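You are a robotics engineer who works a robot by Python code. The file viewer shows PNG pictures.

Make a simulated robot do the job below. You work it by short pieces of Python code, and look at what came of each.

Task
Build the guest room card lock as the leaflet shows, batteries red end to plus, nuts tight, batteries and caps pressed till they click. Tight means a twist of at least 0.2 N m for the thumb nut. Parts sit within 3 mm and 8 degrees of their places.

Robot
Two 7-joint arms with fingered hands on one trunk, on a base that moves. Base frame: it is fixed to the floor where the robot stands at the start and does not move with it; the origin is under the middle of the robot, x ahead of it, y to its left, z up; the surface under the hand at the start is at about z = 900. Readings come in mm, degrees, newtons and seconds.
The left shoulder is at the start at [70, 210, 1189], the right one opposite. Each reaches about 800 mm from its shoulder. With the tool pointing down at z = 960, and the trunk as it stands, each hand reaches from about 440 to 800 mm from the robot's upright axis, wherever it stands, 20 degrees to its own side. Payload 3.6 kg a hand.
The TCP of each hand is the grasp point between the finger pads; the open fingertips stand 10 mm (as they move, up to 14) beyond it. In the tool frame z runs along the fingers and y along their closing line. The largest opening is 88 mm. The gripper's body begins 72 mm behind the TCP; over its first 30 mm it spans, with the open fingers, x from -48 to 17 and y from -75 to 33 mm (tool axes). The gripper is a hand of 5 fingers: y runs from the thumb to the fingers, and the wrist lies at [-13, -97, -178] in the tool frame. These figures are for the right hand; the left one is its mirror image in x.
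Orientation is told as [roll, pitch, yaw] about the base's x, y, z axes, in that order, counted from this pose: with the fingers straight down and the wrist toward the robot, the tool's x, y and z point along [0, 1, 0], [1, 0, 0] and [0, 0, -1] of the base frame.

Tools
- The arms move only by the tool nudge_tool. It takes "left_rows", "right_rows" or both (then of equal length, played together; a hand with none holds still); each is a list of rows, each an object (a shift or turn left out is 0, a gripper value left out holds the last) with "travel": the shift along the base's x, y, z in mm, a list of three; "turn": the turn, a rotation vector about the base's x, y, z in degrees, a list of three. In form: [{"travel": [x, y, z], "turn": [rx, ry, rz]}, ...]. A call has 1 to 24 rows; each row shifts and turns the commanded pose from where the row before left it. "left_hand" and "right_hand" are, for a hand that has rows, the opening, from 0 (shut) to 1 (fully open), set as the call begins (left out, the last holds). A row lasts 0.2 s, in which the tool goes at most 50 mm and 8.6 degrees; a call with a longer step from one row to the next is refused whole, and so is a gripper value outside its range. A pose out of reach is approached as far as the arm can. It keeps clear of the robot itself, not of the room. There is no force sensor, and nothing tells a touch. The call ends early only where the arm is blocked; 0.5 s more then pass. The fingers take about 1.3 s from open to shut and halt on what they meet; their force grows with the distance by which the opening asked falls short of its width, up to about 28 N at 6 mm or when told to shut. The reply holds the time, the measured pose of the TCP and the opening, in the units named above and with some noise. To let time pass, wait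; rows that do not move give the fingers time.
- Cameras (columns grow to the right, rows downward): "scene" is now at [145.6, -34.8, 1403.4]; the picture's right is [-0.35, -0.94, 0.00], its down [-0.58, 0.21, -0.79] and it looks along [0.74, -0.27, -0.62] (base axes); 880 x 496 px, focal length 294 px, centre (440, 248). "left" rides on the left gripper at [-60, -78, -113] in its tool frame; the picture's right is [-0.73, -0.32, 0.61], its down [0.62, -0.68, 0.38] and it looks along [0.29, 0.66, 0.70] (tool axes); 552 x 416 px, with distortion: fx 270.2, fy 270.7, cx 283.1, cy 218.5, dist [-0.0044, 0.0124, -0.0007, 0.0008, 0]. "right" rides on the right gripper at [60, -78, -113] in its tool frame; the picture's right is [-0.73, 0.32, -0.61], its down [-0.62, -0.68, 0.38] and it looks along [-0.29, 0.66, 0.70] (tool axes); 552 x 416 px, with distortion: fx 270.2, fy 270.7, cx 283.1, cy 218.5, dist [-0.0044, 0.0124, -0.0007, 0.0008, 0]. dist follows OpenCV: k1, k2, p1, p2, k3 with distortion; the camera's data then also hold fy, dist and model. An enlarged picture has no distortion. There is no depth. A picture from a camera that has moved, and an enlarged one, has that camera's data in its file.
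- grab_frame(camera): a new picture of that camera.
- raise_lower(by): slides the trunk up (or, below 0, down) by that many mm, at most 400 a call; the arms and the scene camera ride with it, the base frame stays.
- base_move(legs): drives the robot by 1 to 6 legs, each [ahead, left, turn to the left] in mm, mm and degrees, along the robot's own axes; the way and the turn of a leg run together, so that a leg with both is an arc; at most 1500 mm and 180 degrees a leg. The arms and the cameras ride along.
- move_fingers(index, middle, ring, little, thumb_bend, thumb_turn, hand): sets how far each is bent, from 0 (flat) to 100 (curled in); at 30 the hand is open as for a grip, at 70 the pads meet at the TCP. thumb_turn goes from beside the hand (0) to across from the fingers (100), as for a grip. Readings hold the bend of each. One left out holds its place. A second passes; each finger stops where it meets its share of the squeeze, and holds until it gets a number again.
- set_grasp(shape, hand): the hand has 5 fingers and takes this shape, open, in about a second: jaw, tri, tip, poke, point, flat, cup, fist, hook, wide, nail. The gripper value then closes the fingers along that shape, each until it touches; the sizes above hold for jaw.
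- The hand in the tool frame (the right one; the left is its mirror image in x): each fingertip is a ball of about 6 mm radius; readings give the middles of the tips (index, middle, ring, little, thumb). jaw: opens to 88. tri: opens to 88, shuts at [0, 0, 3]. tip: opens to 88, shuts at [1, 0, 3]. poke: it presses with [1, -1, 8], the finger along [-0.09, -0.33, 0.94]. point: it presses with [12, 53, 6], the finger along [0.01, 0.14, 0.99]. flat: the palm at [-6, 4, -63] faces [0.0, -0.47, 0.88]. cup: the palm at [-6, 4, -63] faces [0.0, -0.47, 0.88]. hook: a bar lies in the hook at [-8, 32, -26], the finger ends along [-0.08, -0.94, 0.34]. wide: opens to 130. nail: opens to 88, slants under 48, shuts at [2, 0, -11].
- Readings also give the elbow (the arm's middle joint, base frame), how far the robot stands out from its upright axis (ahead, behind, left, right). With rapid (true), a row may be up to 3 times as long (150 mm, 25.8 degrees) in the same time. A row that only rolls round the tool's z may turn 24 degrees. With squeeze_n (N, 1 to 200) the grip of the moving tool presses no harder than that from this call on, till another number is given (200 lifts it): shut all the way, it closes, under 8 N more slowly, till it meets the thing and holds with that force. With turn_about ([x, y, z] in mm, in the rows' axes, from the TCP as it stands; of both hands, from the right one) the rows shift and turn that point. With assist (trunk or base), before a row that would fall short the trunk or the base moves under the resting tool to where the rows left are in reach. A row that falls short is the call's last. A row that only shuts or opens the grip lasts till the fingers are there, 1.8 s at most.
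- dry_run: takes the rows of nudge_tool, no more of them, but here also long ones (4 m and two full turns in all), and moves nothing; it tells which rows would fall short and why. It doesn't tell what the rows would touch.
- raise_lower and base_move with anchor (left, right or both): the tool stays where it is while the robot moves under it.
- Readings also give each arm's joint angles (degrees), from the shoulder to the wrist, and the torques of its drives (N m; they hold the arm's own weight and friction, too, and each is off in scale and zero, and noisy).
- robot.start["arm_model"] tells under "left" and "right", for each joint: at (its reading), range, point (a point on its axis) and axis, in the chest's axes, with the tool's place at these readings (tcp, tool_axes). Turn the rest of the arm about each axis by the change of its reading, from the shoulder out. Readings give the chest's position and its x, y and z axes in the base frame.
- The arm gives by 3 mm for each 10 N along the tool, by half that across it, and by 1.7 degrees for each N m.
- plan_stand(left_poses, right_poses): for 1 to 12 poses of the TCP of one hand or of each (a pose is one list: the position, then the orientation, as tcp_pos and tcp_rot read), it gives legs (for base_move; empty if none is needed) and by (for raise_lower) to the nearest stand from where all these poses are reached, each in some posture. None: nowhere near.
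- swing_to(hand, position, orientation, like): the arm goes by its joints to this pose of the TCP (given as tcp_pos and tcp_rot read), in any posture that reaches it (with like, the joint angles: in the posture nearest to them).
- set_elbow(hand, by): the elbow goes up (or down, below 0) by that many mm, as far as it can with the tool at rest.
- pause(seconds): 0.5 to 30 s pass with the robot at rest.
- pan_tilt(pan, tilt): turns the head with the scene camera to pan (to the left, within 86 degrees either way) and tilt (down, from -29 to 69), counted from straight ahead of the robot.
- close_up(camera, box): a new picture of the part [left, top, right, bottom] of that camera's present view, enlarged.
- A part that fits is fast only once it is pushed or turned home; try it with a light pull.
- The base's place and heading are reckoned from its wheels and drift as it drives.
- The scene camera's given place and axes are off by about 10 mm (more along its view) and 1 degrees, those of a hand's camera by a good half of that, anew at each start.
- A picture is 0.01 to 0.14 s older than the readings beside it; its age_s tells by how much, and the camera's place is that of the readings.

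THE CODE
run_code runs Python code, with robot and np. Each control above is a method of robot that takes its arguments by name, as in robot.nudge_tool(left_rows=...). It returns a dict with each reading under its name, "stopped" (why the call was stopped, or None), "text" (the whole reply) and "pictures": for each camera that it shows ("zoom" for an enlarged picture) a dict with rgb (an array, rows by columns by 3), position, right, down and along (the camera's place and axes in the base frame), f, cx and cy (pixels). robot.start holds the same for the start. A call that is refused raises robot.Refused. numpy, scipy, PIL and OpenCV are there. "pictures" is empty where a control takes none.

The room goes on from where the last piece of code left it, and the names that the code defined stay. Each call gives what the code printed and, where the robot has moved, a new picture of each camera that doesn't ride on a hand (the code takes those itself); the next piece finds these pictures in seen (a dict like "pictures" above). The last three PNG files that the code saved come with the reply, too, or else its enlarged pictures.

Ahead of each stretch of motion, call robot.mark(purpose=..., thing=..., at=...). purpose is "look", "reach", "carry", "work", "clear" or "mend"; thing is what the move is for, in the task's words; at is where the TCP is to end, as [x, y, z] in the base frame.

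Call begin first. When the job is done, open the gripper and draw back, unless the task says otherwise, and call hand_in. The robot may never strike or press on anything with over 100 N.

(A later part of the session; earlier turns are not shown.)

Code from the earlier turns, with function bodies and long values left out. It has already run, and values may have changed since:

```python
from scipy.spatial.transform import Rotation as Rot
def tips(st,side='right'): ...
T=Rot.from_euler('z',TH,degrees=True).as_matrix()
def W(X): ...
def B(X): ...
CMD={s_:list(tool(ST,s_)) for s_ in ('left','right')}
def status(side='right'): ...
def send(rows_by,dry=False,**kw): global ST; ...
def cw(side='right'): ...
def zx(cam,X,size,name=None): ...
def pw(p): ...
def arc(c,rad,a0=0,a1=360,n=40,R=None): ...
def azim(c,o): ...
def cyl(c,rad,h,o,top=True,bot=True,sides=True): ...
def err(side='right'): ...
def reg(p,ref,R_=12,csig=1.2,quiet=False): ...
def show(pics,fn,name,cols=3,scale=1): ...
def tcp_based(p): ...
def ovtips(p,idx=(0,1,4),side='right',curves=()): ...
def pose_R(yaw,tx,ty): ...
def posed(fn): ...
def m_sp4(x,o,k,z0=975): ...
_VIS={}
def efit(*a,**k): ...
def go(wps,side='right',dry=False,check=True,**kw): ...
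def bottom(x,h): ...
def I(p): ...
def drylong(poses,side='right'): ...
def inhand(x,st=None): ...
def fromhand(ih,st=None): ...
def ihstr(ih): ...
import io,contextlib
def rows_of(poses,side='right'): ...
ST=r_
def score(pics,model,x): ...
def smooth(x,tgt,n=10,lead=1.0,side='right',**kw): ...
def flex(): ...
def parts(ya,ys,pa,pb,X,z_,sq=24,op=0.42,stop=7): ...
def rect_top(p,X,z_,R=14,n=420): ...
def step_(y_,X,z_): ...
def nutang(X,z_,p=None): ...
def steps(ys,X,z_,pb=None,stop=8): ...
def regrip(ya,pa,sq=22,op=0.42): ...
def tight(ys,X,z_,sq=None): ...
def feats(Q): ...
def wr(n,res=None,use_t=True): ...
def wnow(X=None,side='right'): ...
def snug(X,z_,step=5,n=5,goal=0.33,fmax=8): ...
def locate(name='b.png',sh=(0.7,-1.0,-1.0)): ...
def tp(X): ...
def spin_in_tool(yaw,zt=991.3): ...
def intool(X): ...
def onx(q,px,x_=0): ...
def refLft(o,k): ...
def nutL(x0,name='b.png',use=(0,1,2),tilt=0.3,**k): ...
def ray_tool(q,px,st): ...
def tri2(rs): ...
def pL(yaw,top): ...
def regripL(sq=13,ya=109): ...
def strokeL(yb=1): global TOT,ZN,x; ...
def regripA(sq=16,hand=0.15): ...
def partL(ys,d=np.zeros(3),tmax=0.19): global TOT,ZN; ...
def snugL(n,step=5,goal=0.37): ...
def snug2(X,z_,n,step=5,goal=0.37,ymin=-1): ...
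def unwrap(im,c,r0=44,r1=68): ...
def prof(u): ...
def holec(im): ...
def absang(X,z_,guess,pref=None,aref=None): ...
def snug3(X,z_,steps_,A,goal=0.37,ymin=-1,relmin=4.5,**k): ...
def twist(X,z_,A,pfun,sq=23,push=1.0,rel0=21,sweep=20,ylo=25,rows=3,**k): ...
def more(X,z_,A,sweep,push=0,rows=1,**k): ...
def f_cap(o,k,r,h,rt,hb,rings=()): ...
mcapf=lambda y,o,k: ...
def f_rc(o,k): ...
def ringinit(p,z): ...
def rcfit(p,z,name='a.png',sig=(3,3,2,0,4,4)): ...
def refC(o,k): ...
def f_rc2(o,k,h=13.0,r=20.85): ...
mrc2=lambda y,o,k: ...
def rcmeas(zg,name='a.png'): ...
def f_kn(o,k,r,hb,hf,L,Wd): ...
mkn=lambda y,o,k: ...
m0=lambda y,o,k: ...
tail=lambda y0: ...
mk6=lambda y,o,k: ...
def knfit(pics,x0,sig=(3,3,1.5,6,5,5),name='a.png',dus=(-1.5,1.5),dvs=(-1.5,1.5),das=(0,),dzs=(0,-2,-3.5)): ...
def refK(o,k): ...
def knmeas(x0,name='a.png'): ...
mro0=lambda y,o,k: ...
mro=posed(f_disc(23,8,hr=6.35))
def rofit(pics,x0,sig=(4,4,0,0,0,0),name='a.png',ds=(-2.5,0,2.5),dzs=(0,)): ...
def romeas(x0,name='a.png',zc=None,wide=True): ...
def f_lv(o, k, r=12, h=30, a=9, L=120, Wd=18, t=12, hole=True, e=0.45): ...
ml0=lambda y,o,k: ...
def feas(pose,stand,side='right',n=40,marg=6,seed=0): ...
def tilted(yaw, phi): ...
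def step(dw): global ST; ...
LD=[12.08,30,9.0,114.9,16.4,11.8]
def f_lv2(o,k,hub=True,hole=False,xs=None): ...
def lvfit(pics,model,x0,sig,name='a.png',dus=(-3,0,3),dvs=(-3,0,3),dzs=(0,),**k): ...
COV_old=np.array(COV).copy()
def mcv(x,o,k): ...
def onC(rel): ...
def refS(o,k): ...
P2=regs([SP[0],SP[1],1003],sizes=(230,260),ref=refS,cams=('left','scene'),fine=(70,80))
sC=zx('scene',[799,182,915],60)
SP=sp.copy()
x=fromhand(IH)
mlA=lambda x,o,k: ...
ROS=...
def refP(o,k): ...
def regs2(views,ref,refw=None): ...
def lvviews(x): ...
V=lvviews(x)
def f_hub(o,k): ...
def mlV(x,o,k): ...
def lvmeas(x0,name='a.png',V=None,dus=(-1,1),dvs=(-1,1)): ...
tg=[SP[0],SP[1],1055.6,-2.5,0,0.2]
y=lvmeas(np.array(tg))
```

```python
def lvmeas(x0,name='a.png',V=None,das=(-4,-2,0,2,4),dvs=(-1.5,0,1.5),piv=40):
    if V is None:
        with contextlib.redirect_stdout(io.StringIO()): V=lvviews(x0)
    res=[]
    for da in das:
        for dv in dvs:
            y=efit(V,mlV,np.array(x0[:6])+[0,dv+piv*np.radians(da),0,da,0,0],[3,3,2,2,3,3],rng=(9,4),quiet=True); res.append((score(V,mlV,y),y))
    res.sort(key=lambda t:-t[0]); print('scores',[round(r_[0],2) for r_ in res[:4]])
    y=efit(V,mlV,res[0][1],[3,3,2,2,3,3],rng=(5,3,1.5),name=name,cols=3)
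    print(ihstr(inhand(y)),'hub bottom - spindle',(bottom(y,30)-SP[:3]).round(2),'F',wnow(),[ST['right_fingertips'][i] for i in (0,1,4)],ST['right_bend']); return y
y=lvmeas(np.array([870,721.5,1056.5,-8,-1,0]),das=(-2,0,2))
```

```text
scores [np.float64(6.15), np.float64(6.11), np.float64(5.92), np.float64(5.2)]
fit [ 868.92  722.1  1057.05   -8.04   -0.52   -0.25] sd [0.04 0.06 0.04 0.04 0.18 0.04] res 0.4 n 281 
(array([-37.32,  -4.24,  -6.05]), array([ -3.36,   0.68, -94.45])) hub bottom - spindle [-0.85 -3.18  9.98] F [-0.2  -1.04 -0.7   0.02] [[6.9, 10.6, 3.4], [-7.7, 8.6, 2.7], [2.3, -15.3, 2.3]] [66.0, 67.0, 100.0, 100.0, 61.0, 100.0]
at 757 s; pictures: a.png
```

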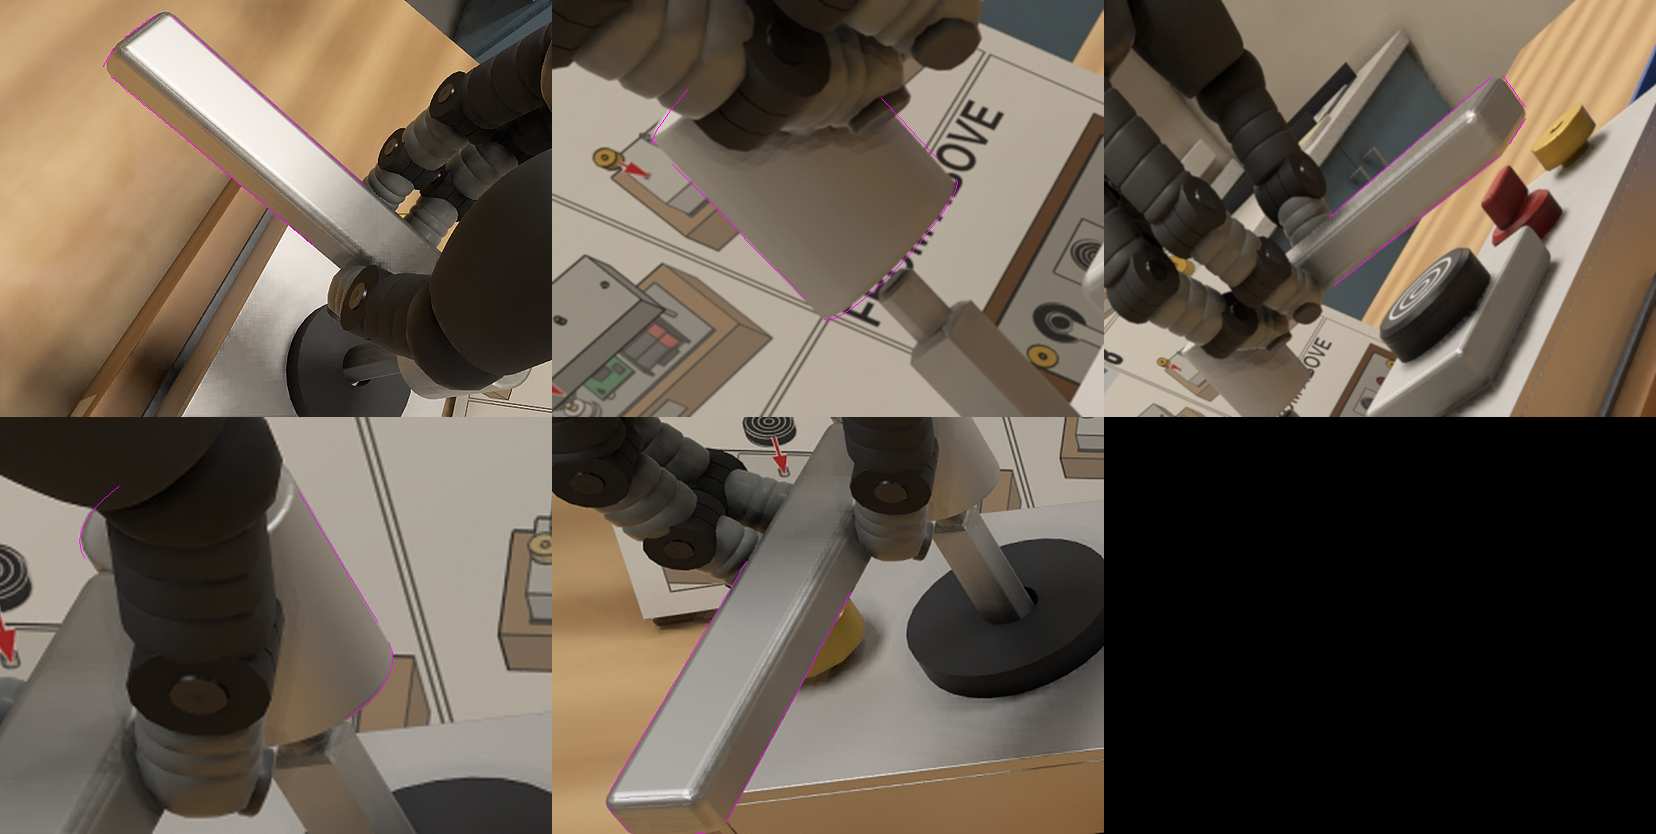

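```python
tg=[SP[0],SP[1],1055.6,-2.5,0,0.1]
smooth(y,tg,n=4,lead=0.9); y=lvmeas(np.array(tg))
```

```text
right t 758.4 W [ 833.2   729.51 1048.7 ] rpy [ 1.5 -2.5 91.9] err [-1.06 -1.38 -0.68] [-0.54  0.32  0.2 ] w 12.4 q [97.9, 25.7, -96.2, 76.5, 112.4, -51.8, -21.6] stopped None
scores [np.float64(5.94), np.float64(5.85), np.float64(5.71), np.float64(5.41)]
fit [ 872.02  727.94 1055.9     1.57   -0.74   -0.75] sd [0.05 0.05 0.03 0.03 0.19 0.04] res 0.47 n 278 
(array([-38.54,  -2.54,  -8.33]), array([ -4.32,   0.81, -90.33])) hub bottom - spindle [2.51 2.54 8.84] F [ 0.42 -0.15 -1.53 -0.06] [[6.9, 10.6, 3.4], [-8.0, 10.1, 2.8], [-0.3, -15.6, 2.4]] [66.0, 66.0, 100.0, 100.0, 61.0, 100.0]
at 758 s; pictures: scene, a.png
```

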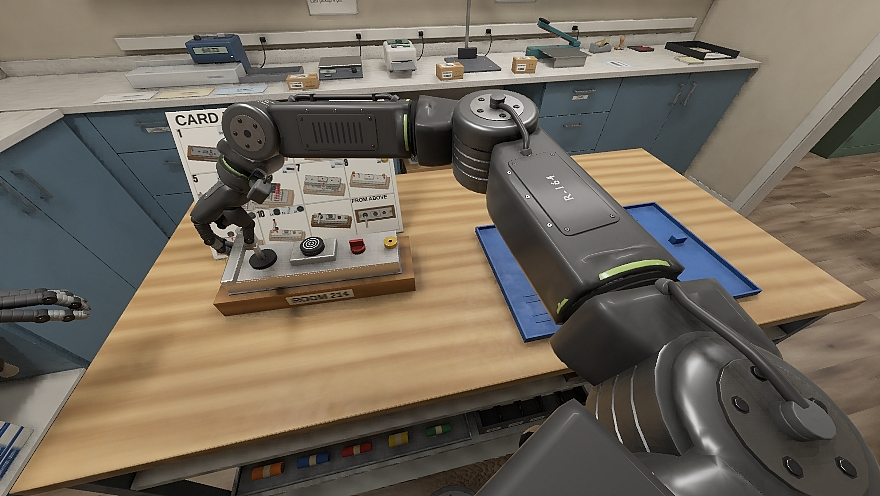

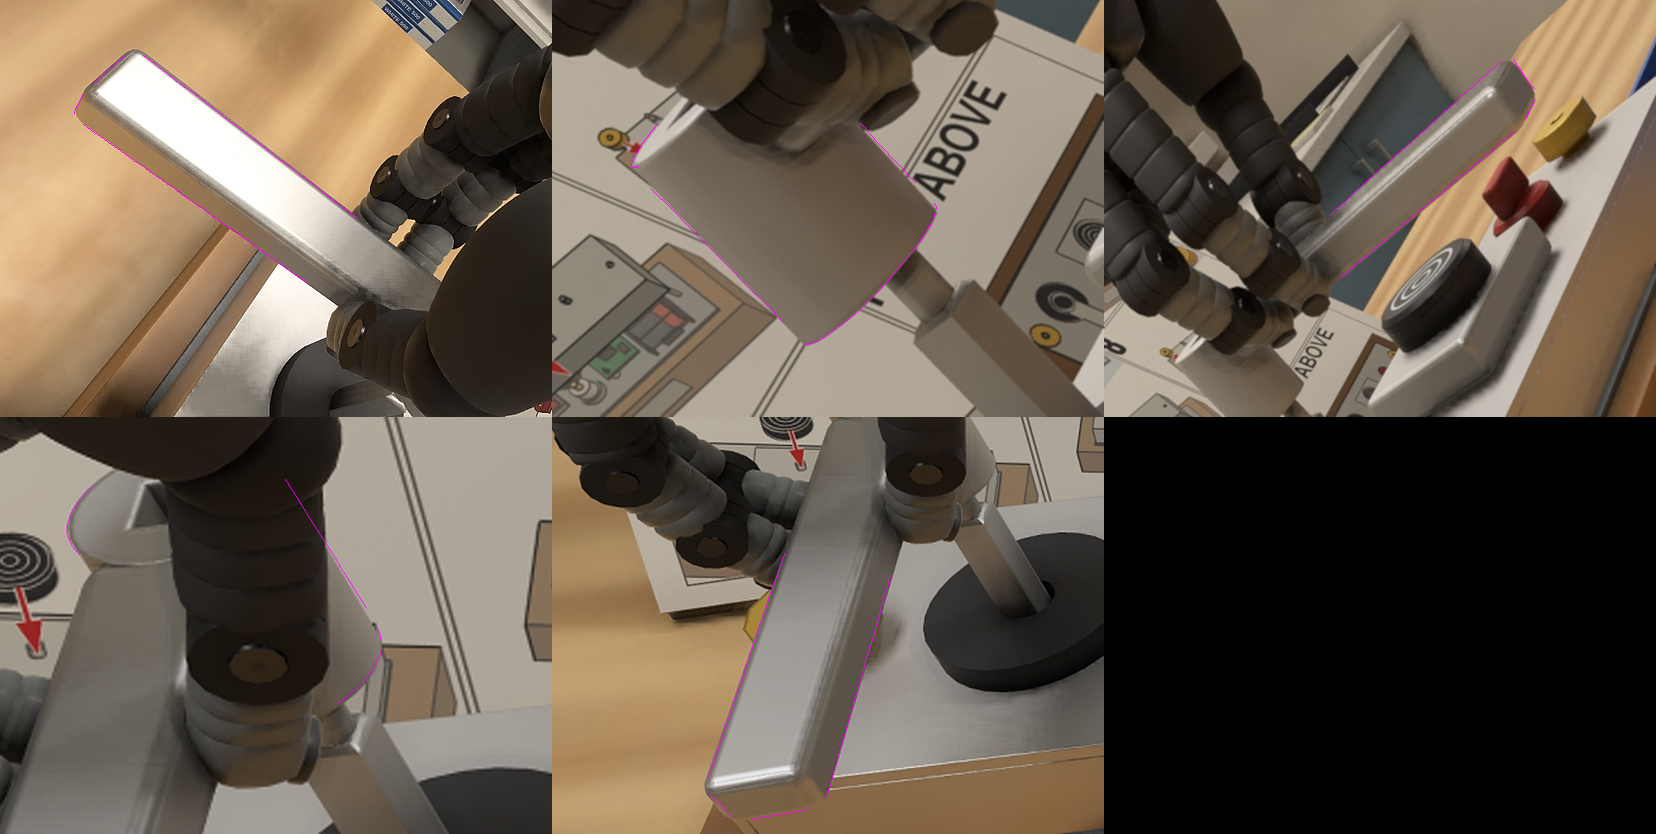

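```python
def place(x,tgt,s1s,s2s,**kw):
    x=np.array(x,float); tgt=np.array(tgt,float); c=cw(); R0_=CMD['right'][1]; a=x[:3]-err()
    rv=Rot.from_matrix(pose_R(*tgt[3:6])@pose_R(*x[3:6]).T).as_rotvec(); d=tgt[:3]-x[:3]; ps=[]
    for s1,s2 in zip(s1s,s2s):
        Rw=Rot.from_rotvec(rv*s1).as_matrix(); ps.append(tuple(a+Rw@(c-a)+[d[0]*s1,d[1]*s1,d[2]*s2])+(T@Rw@T.T@R0_,))
    r_=send({'right':rows_of(ps)},**kw); status(); return r_
tg=[SP[0]-0.2,SP[1],1051.5,-2.4,0,0]
place(y,tg,(.6,1,1,1),(0,0.1,.55,1)); y=lvmeas(np.array(tg))
```

```text
right t 759.6 W [ 832.43  730.32 1045.6 ] rpy [ 2.3 -3.5 87.8] err [ 0.37 -0.41  0.09] [-0.27  0.41  0.11] w 12.4 q [98.2, 26.9, -97.4, 79.5, 109.7, -48.5, -15.3] stopped None
scores [np.float64(5.78), np.float64(5.69), np.float64(5.67), np.float64(5.59)]
fit [ 869.98  725.55 1051.25   -1.98    0.1    -0.1 ] sd [0.04 0.05 0.04 0.04 0.21 0.03] res 0.44 n 279 
(array([-37.45,  -2.97,  -7.35]), array([ -4.55,   0.79, -89.8 ])) hub bottom - spindle [0.14 0.6  4.19] F [-0.06 -1.51 -0.61 -0.02] [[6.9, 10.6, 3.4], [-8.0, 10.1, 2.8], [-0.3, -15.6, 2.4]] [66.0, 66.0, 100.0, 100.0, 61.0, 100.0]
at 760 s; pictures: scene, a.png
```

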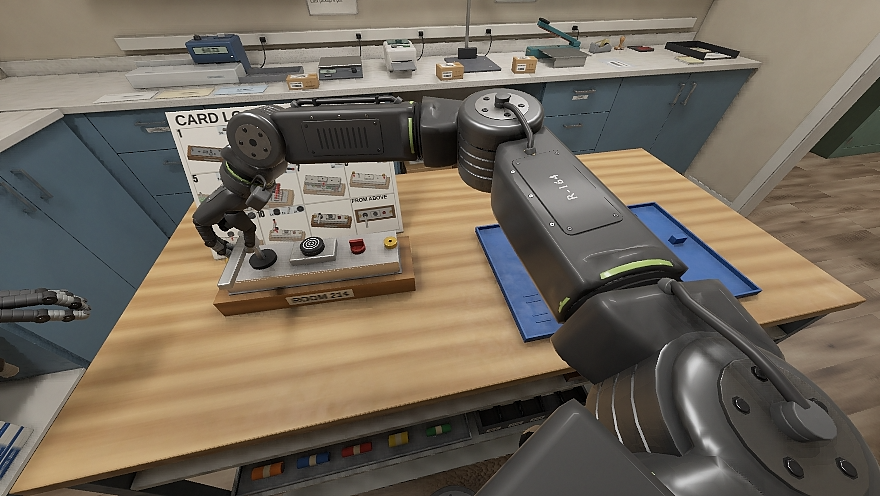

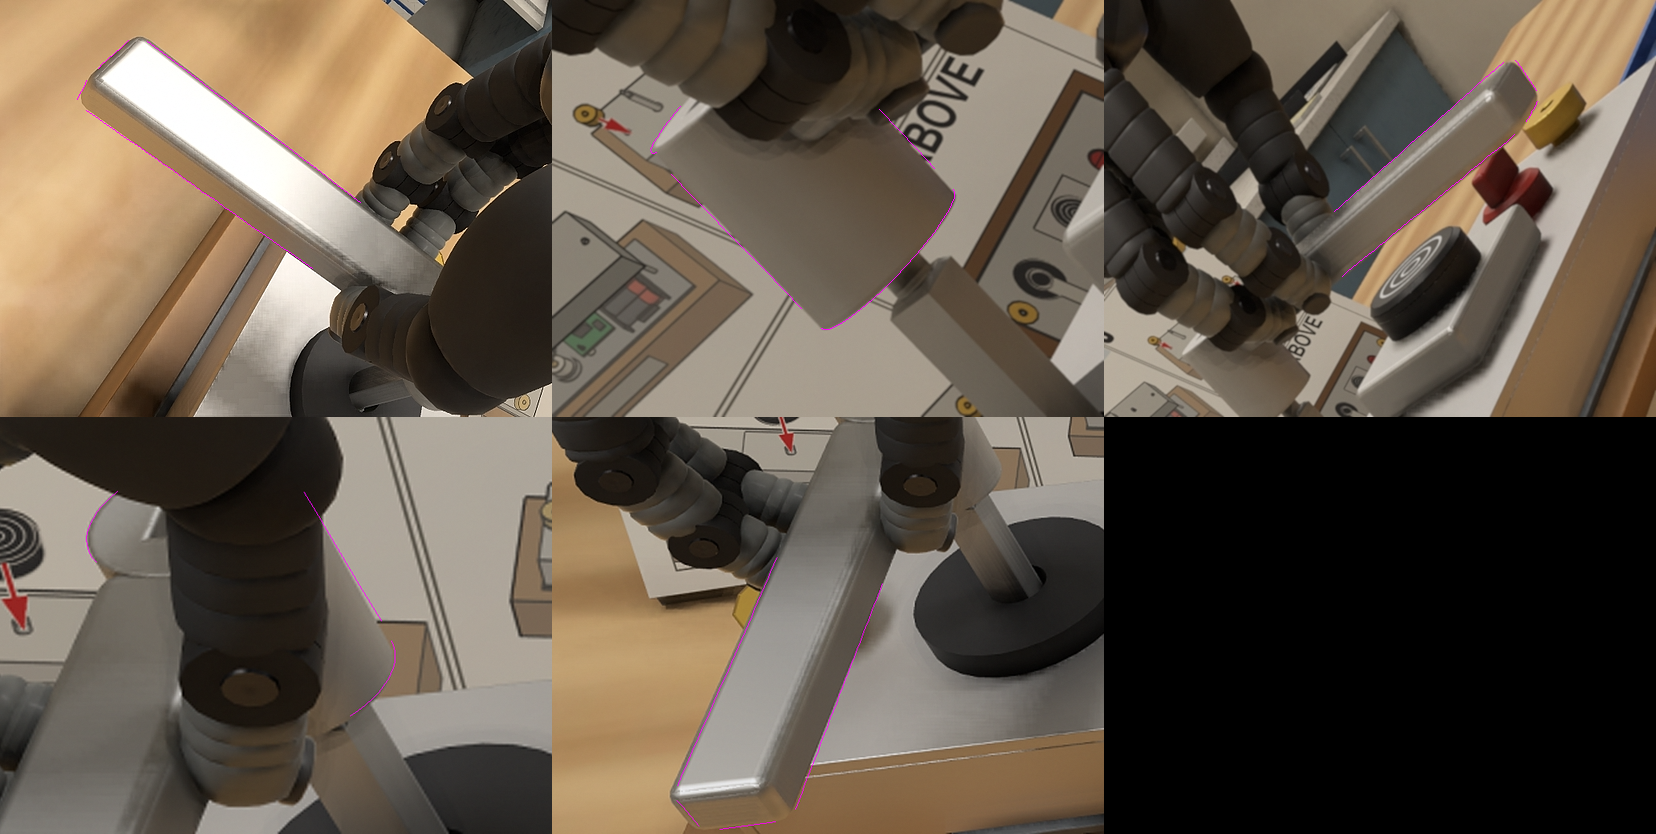

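```python
c=cw(); R_=CMD['right'][1]
send({'right':rows_of([(c[0]-0.1,c[1]-0.4,c[2]-dz,R_) for dz in (2,4.5,7.5)])}); status()
y=lvmeas(y+[0,-.4,-7.5,0,0,0],das=(-2,0,2),dvs=(-1,1))
```

```text
right t 760.6 W [ 831.41  730.21 1038.8 ] rpy [ 2.3 -3.5 87.9] err [-0.54 -0.11  0.79] [-0.27  0.41  0.21] w 12.4 q [97.4, 26.9, -97.6, 79.5, 109.2, -47.8, -15.5] stopped None
scores [np.float64(6.22), np.float64(6.19), np.float64(5.98), np.float64(5.67)]
fit [ 869.61  724.94 1043.82   -2.62    1.01   -0.39] sd [0.03 0.05 0.03 0.03 0.15 0.03] res 0.29 n 281 
(array([-38.12,  -3.56,  -6.78]), array([ -4.03,  -0.16, -90.53])) hub bottom - spindle [-0.09  0.46 -3.24] F [-0.14 -1.34 -0.97  0.02] [[6.9, 10.6, 3.4], [-8.0, 10.1, 2.8], [-0.3, -15.6, 2.4]] [66.0, 66.0, 100.0, 100.0, 61.0, 100.0]
at 761 s; pictures: scene, a.png
```

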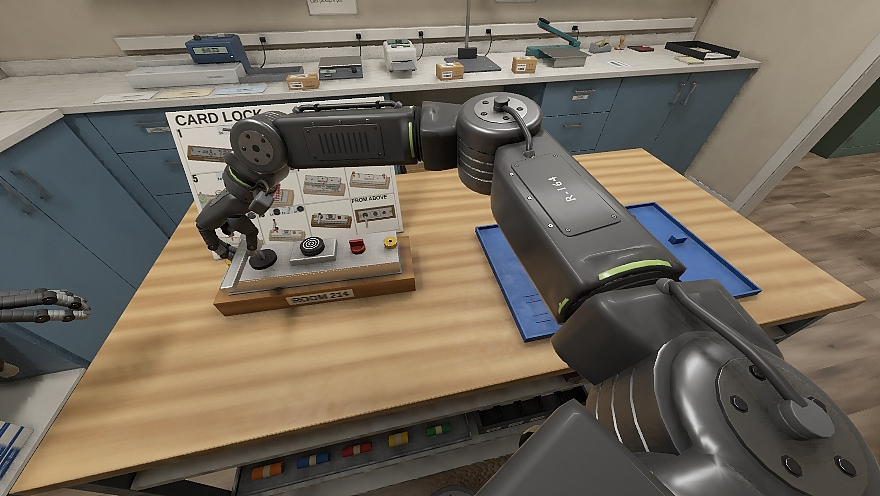

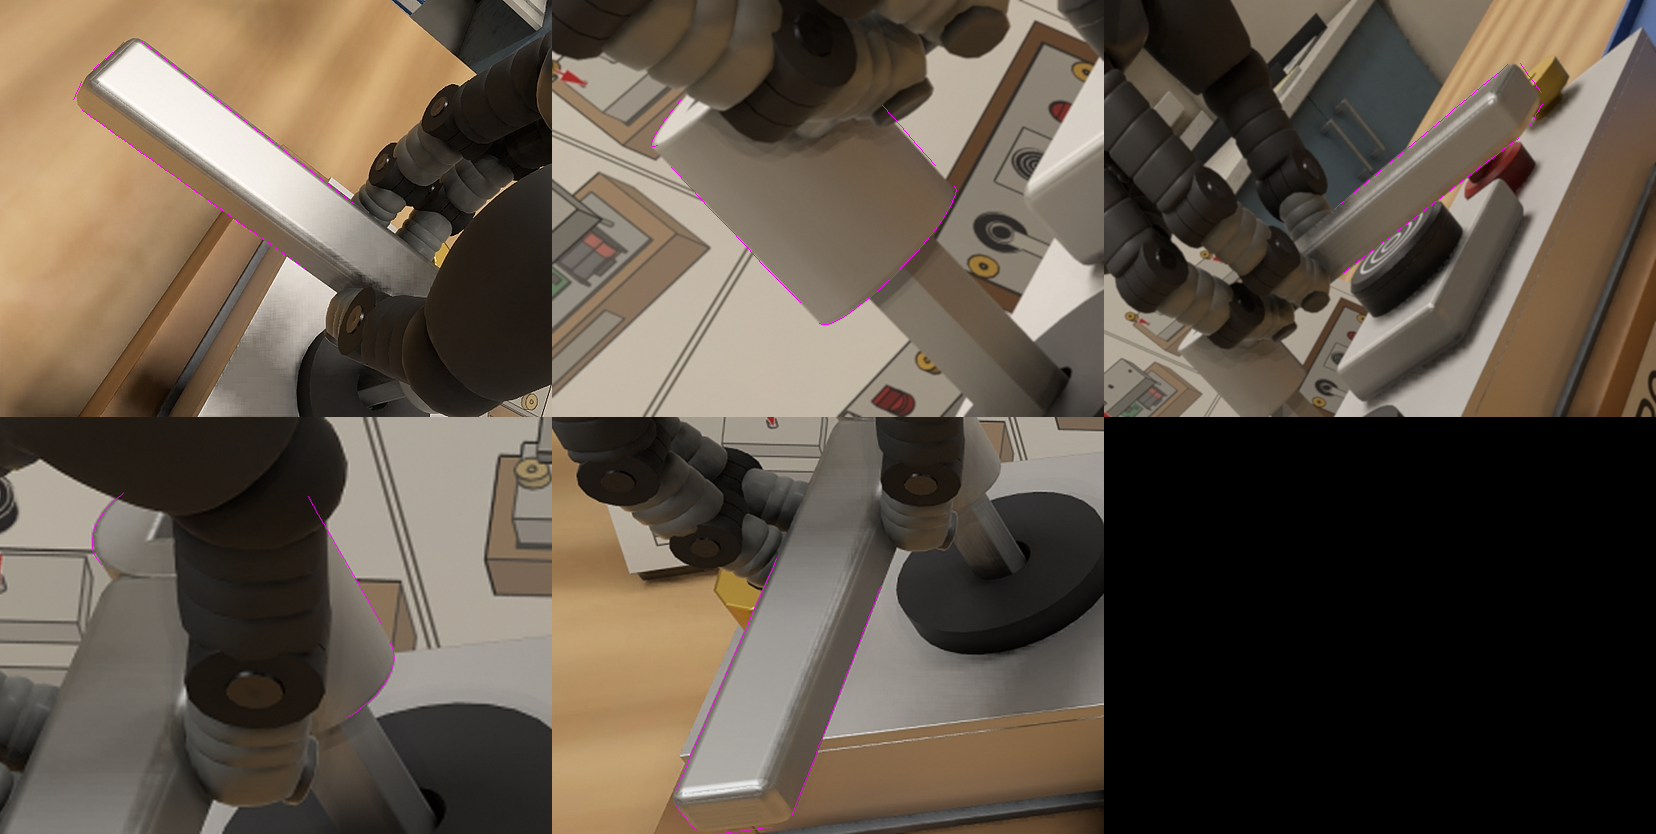

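```python
c=cw(); R_=CMD['right'][1]
send({'right':rows_of([(c[0]-0.1,c[1],c[2]-dz,R_) for dz in (3,8,13)])}); status(); print(wnow())
if wnow()[2]<1.5:
    send({'right':rows_of([(c[0]-0.1,c[1],c[2]-dz,R_) for dz in (18,23,26,27.3)])}); status()
    y=lvmeas(y+[0,0,-27.3,0,0,0],das=(-2,0,2),dvs=(-1,1))
```

```text
right t 761.6 W [ 831.35  728.73 1026.1 ] rpy [ 2.3 -3.5 87.9] err [-0.51 -1.6   1.09] [-0.27  0.41  0.21] w 12.4 q [96.7, 26.9, -99.3, 79.7, 109.4, -45.8, -16.0] stopped None
[ 0.04 -0.22 -1.75 -0.04]
right t 762.7 W [ 830.5  729.1 1010.9] rpy [ 2.3 -3.5 87.9] err [-1.35 -1.23  0.19] [-0.27  0.41  0.21] w 12.3 q [95.2, 26.9, -99.6, 80.0, 108.2, -44.5, -16.0] stopped None
scores [np.float64(5.28), np.float64(5.27), np.float64(5.16), np.float64(4.83)]
fit [ 869.2   724.58 1017.15   -2.23    0.98   -0.54] sd [0.04 0.04 0.03 0.03 0.14 0.03] res 0.44 n 270 
(array([-38.54,  -2.71,  -7.98]), array([ -4.16,  -0.25, -90.13])) hub bottom - spindle [ -0.42   0.09 -29.91] F [-0.26 -1.06 -0.91  0.06] [[6.9, 10.6, 3.4], [-8.0, 10.1, 2.8], [-0.3, -15.6, 2.4]] [66.0, 67.0, 100.0, 100.0, 60.0, 100.0]
at 763 s; pictures: scene, a.png
```

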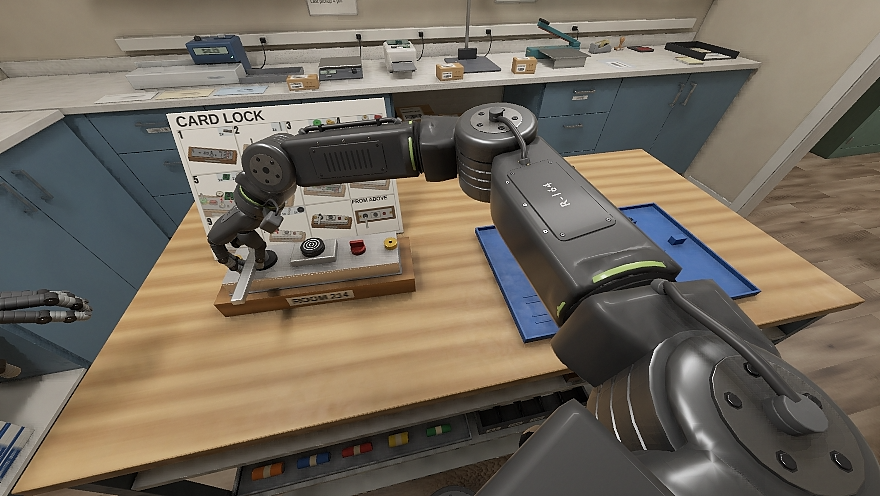

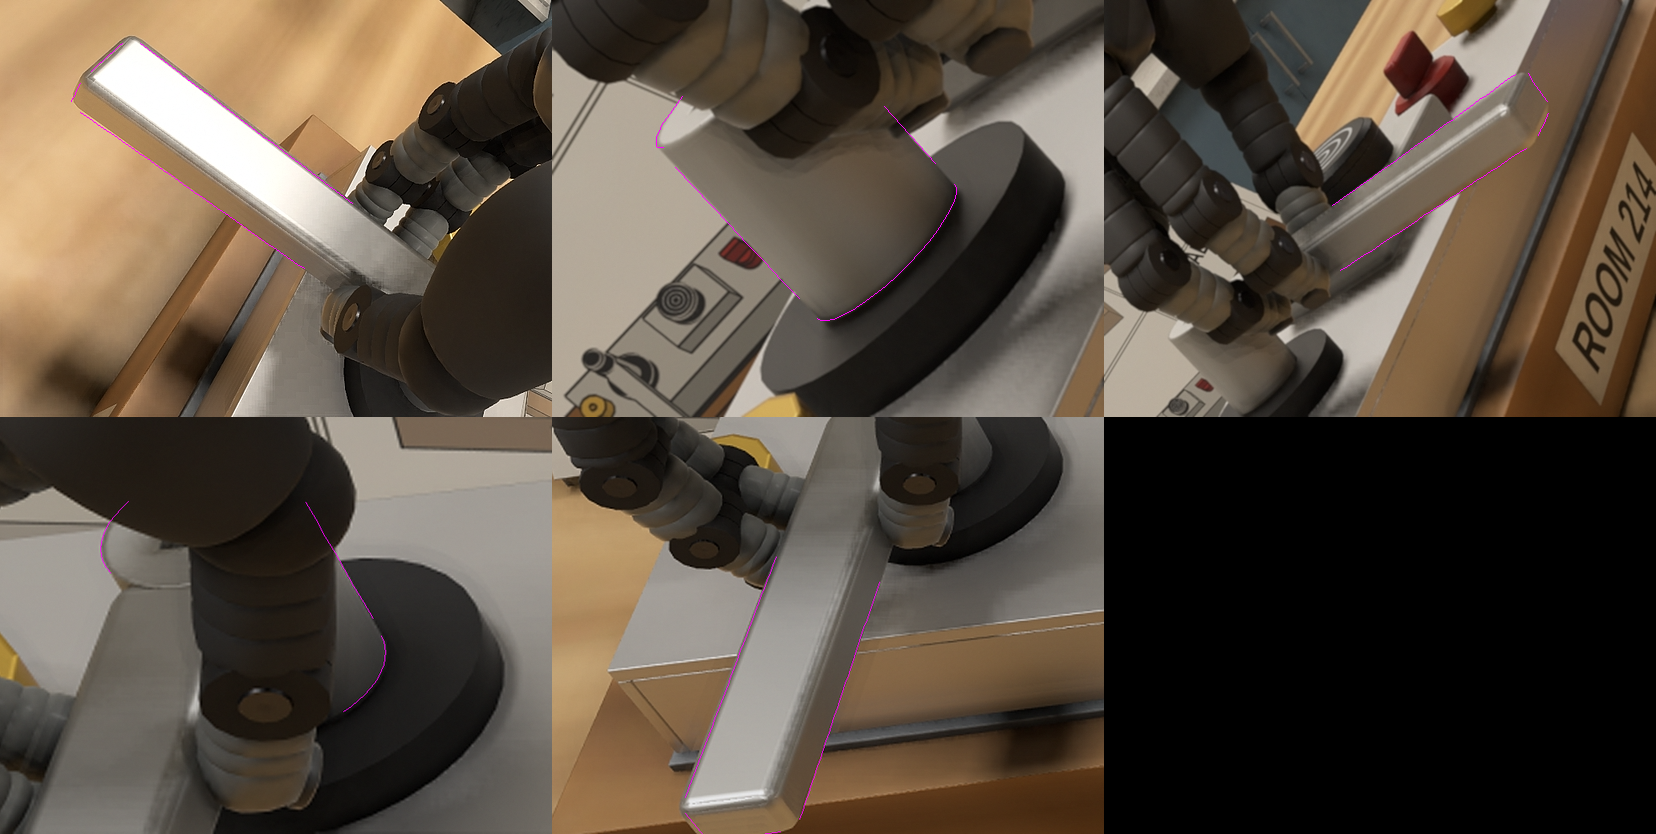

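```python
c=cw(); R_=CMD['right'][1]
send({'right':rows_of([(c[0]+0.3,c[1],c[2]-1.4,R_)])}); print(wnow())
c=cw(); robot.mark(purpose='clear',thing='lever',at=B([c[0],c[1]-10,1050]).tolist())
send({'right':rows_of([(c[0],c[1]-dv,c[2]+dz,R_) for dv,dz in ((0,0),(0,0),(0,0.5),(0,8),(1,24),(10,40))])},right_hand=0.45); status()
x0=np.r_[y[:2],1016.2,y[3],0,0]
with contextlib.redirect_stdout(io.StringIO()): V=lvviews(x0)
mlF=lambda x,o,k:posed(lambda o,k:(cyl([0,0,0],LD[0],LD[1],o,top=False)+[arc([0,0,-0.15],LD[0]-0.15,-130,130,30)]) if k in (1,3) else f_lv2(o,k,hub=False,xs=-30))(x,o,k)
yl=lvfit(V,mlF,x0,[2,2,2,2,3,3],dus=(-1,1),dvs=(-1,1),dzs=(-1,),cols=3)
```

```text
[-0.81  0.24 -0.48 -0.03]
right t 766.2 W [ 830.23  718.76 1048.4 ] rpy [ 2.3 -3.5 87.9] err [-1.93 -1.57 -0.91] [-0.27  0.41  0.21] w 39.1 q [98.2, 29.0, -97.2, 81.7, 109.3, -48.7, -15.1] stopped None
scores [np.float64(5.06), np.float64(4.98), np.float64(4.82), np.float64(4.62)]
fit [ 868.9   724.22 1016.59   -2.54    0.03   -2.42] sd [0.04 0.04 0.02 0.03 0.12 0.03] res 0.35 n 290
at 766 s; pictures: scene, a.png
```

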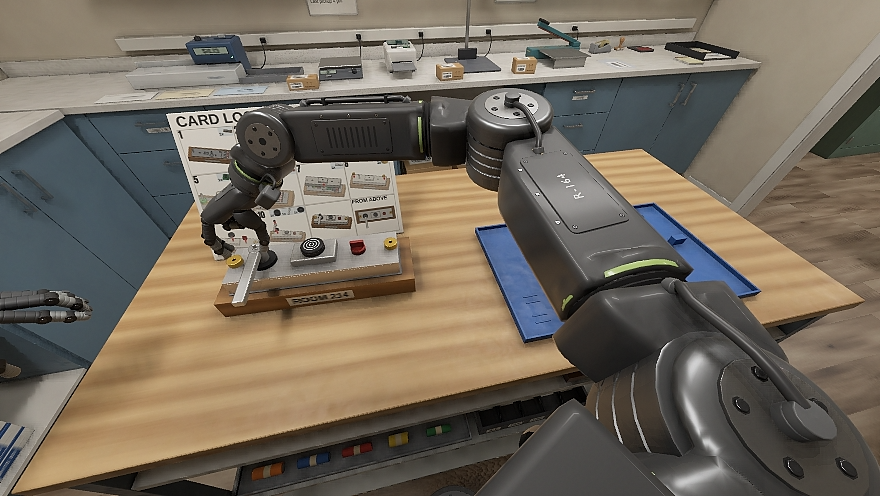

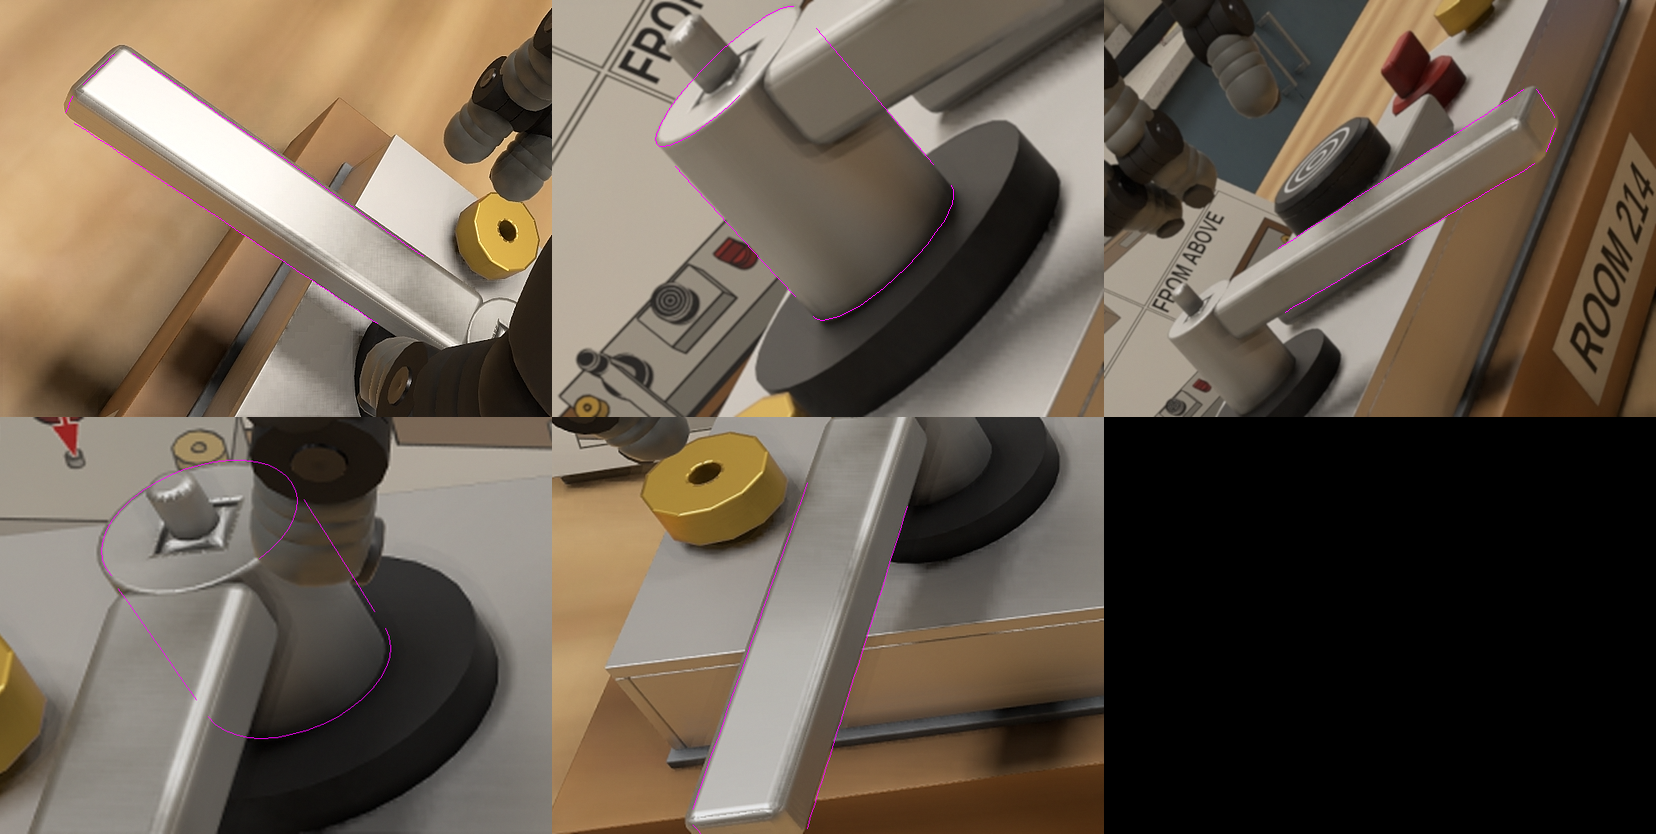

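```python
ysc=efit([sC],mcapf,[799,183,920.3,11,14,8.8,1.9],[4,4,0,0,0,0,0],rng=(20,12,6,3),name='b.png')
robot.mark(purpose='reach',thing='small black cap',at=B([ysc[0],ysc[1],918]).tolist())
wp=[(825,600,1050,78),(815,430,1035,66),(ysc[0]+1,ysc[1]+25,962,56),(ysc[0]+1,ysc[1]+1,942,55)]
print(drylong(wp+[(ysc[0],ysc[1],917,55),(ysc[0],ysc[1],950,55),(840,450,1050,55),(869,724,1055,55),(869,724,1020,55)]).split('\n')[0])
go(wp,hand=0.42,sq=14)
pr=tcp_based(zx('right',[ysc[0],ysc[1],915],50))
def scfit(pics,x0,sig,name='a.png',ds=(-2,0,2),dzs=(0,),model=None):
    model=model or msc; res=[]
    for du in ds:
      for dv in ds:
        for dz in dzs:
            y=efit(pics,model,np.array(x0[:6])+[du,dv,dz,0,0,0],sig,rng=(12,6,3),quiet=True); res.append((score(pics,model,y),y))
    res.sort(key=lambda t:-t[0]); print('scores',[round(r_[0],2) for r_ in res[:4]])
    return efit(pics,model,res[0][1],sig,rng=(3,1.5),name=name)
msc=posed(lambda o,k:f_cap(o,k,11,14,8.8,1.9))
y=scfit([pr],np.r_[ysc[:3],0,0,0],[4,4,0,0,0,0]); print(inhand(y)[0])
```

```text
fit [800.41 182.67 920.3   11.    14.     8.8    1.9 ] sd [0.04 0.03 0.   0.   0.   0.   0.  ] res 0.57 n 96 
every row is in reach
right t 770.6 W [801.27 183.15 942.  ] rpy [ 0.5  0.3 55. ] err [-0.14 -0.52 -0.  ] [0.04 0.58 0.01] w 36.3 q [109.5, 115.7, -114.0, 109.1, 104.3, -57.9, -42.6] stopped None
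scores [np.float64(4.66), np.float64(4.63), np.float64(1.93), np.float64(1.89)]
fit [801.12 182.51 920.3    0.     0.     0.  ] sd [0.02 0.02 0.   0.   0.   0.  ] res 0.38 n 92 
[-0.44 -0.5  21.7 ]
at 771 s; pictures: scene, b.png, a.png
```

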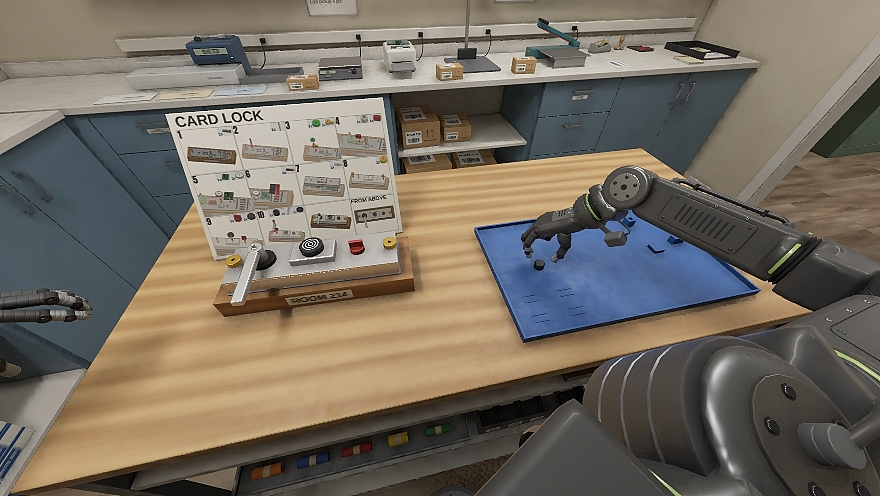

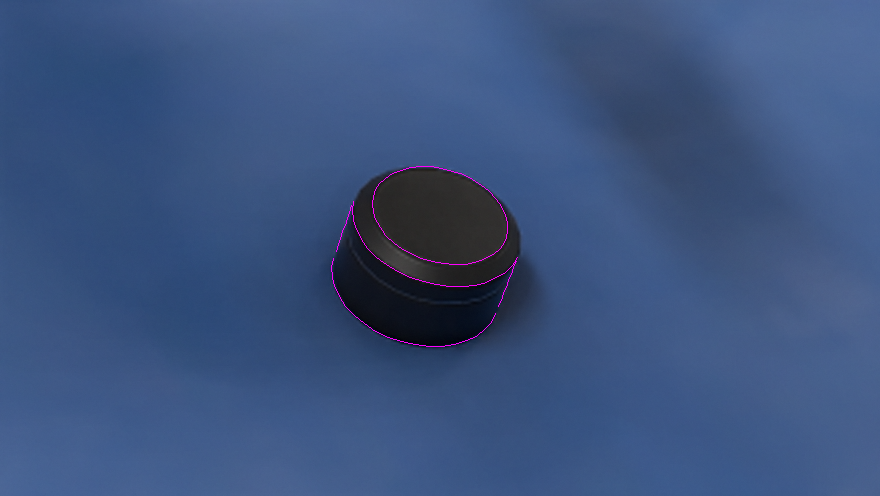

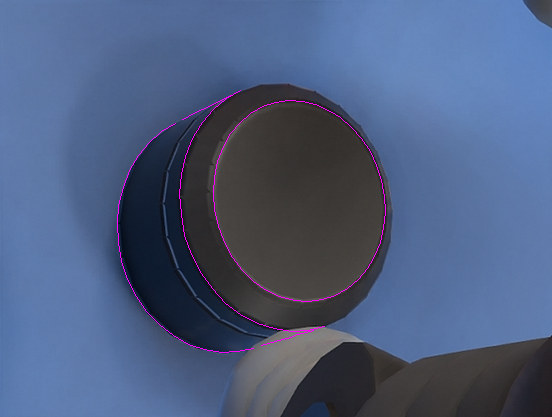

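```python
SC=y.copy(); c=cw()
go([(c[0]-0.1,c[1]-0.3,917.0,55)],vmax=10)
pr=tcp_based(zx('right',[SC[0],SC[1],915],50)); y=scfit([pr],SC,[4,4,0,0,0,0],ds=(-1.5,1.5)); print(inhand(y)[0],W(tips(ST))[[0,1,4]],wnow())
y2=efit([pr],msc,y,[4,4,3,0,0,0],rng=(3,1.5)); print(inhand(y2)[0])
ovtips(zx('scene',[SC[0],SC[1],915],70)).save('b.png')
```

```text
right t 772.0 W [800.57 182.73 917.9 ] rpy [ 0.5  0.3 55. ] err [-0.74 -0.64  0.9 ] [0.04 0.58 0.  ] w 36.3 q [108.8, 115.1, -118.4, 107.8, 104.6, -53.4, -45.0] stopped None
scores [np.float64(4.54), np.float64(1.72), np.float64(1.67), np.float64(1.67)]
fit [801.54 182.78 920.3    0.     0.     0.  ] sd [0.02 0.02 0.   0.   0.   0.  ] res 0.39 n 90 
[-0.75  0.59 -2.41] [[808.17 206.55 913.84]
 [820.12 198.32 914.81]
 [786.4  162.   916.13]] [-0.74 -0.07  0.35 -0.01]
fit [801.1  182.65 920.93   0.     0.     0.  ] sd [0.14 0.05 0.21 0.   0.   0.  ] res 0.35 n 86 
[-0.45  0.23 -3.03]
at 772 s; pictures: scene, a.png, b.png
```

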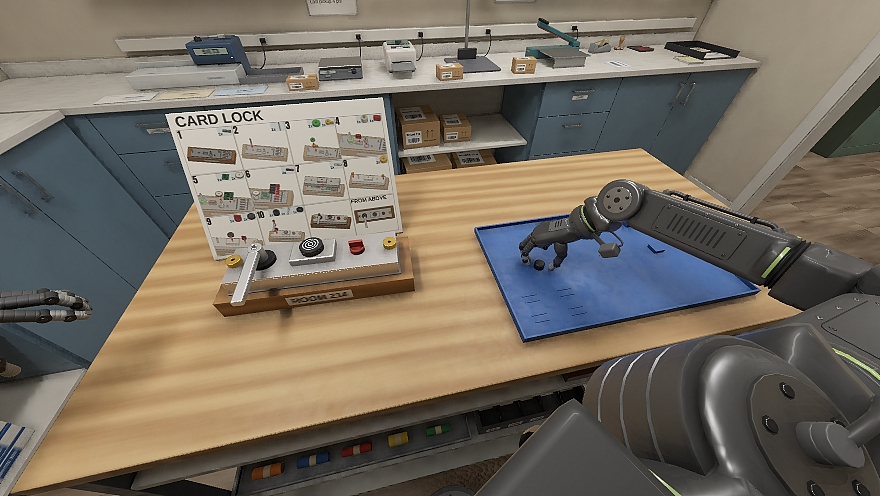

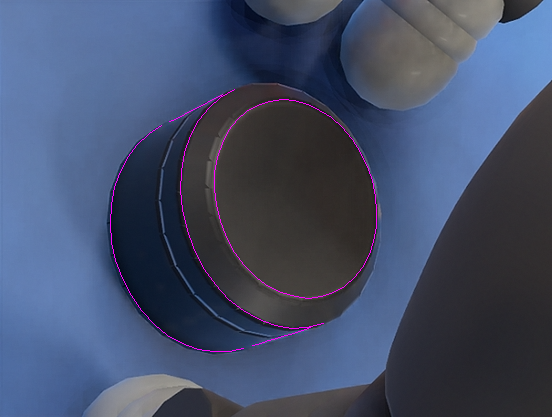

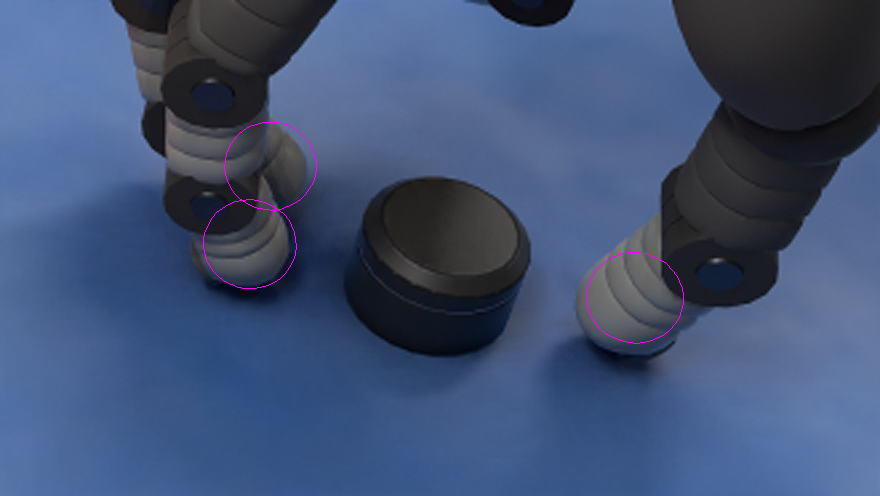

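```python
SC=y.copy(); c=cw(); go([(c[0]+0.4,c[1],c[2]+1.3)],hand=0.08,sq=14,hold=3)
pr=tcp_based(zx('right',[SC[0],SC[1],915],50)); ps=zx('scene',[SC[0],SC[1],915],60)
y=scfit([pr],SC,[3,3,1,0,5,5],ds=(-1.5,0,1.5),dzs=(0,1.5)); print(ihstr(inhand(y)),ST['right_fingertips'],wnow())
ovtips(ps,curves=msc(y,pw(ps)['position'],0)).save('b.png')
```

```text
right t 773.5 W [800.43 182.48 918.1 ] rpy [ 0.5  0.3 55. ] err [-1.27 -0.89 -0.2 ] [0.04 0.58 0.  ] w 13.5 q [108.8, 115.1, -118.1, 107.8, 104.6, -53.6, -44.9] stopped None
scores [np.float64(4.11), np.float64(4.07), np.float64(4.02), np.float64(3.96)]
fit [798.29 182.13 924.53   0.    -0.24  -1.41] sd [0.13 0.05 0.19 0.   0.25 0.21] res 0.31 n 76 
(array([ 1.61, -1.55, -6.41]), array([ -1.22,  -1.7 , -55.  ])) [[6.9, 11.7, 3.9], [-6.8, 11.4, 2.7], [-20.9, -6.0, -50.3], [-30.2, -6.3, -55.7], [-0.3, -15.6, 2.0]] [ 0.34  0.24 -1.21  0.01]
at 773 s; pictures: scene, a.png, b.png
```

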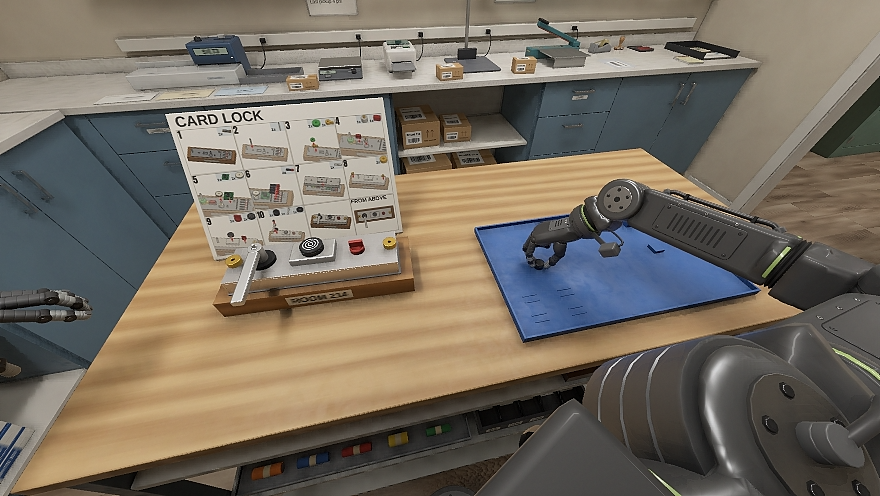

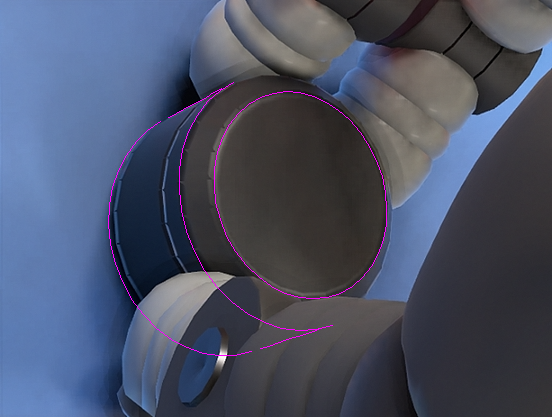

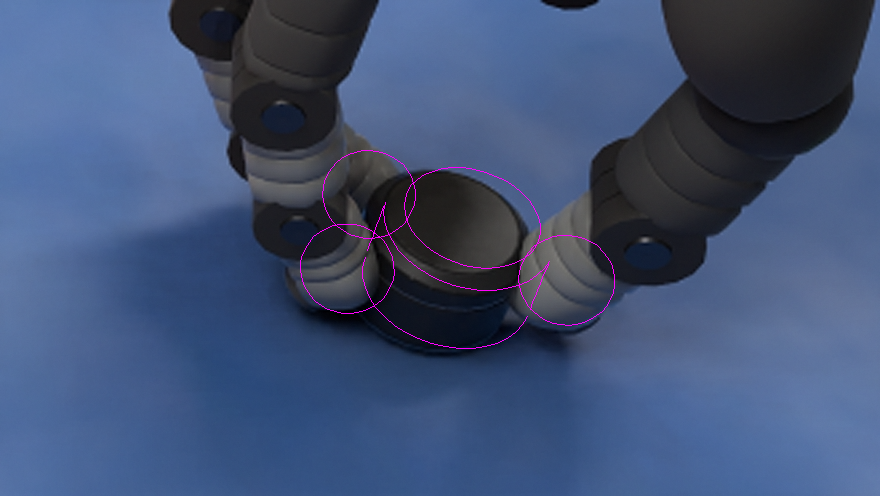

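```python
IH=inhand([800.4,182.3,921.6,0,0,0]); c=cw()
robot.mark(purpose='carry',thing='small black cap',at=B([869,724.6,1027]).tolist())
go([(c[0],c[1],942,55),(830,400,1035,55),(862,640,1052,55),(870,722,1052,55),(870,726,1048,55)],vmax=40)
x=fromhand(IH); print(x)
LVP=yl.copy()
def refH(o,k):
    _VIS.clear()
    return mro(ROS,o,k)[1:4]+posed(lambda o,k:cyl([0,0,0],LD[0],LD[1],o,top=False)[:1]+[arc([0,0,-0.15],LD[0]-0.15,-130,130,30)]+f_lv2(o,k,hub=False,xs=-20)[:2])(LVP,o,k)+refS(o,k)[:4]
def scviews(x):
    Xr=[SP[0],SP[1],1003]; cc=np.array([x[0],x[1],(x[2]+1016)/2])
    return regs2([('right',(Xr,130),[(cc,60)]),('left',(Xr,110),[(cc,60)]),('scene',(Xr,110),[(cc,65)])],refH)
V=scviews(x)
def mstub(s,o,k): return cyl([s[0],s[1],s[2]-0.8],s[3],5.5,o,top=False,bot=False)+[arc([s[0],s[1],s[2]-0.45],s[3]-0.3,azim(np.array(s[:3]),o)+110,azim(np.array(s[:3]),o)+250,14)]
show(V+[v_['_wide'] for v_ in V],lambda o,k:(msc(x,o,k)+mstub([869.2,724.6,1024.2,3],o,k) if k<3 else [])+refH(o,k),'a.png')
```

```text
right t 778.3 W [ 868.25  726.8  1047.9 ] rpy [ 0.4  0.3 55.1] err [-1.75  0.79 -0.1 ] [-0.02  0.5   0.1 ] w 13.6 q [104.2, 23.7, -104.3, 81.2, 85.7, -51.0, 32.3] stopped None
[ 868.21  726.62 1051.4     0.1    -0.06   -0.08]
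right shift [-0.2 -1.2  1.6]; left shift [-1.   1.8  2.4]; scene shift [-0.9 -1.6  0.3];
at 778 s; pictures: scene, a.png
```

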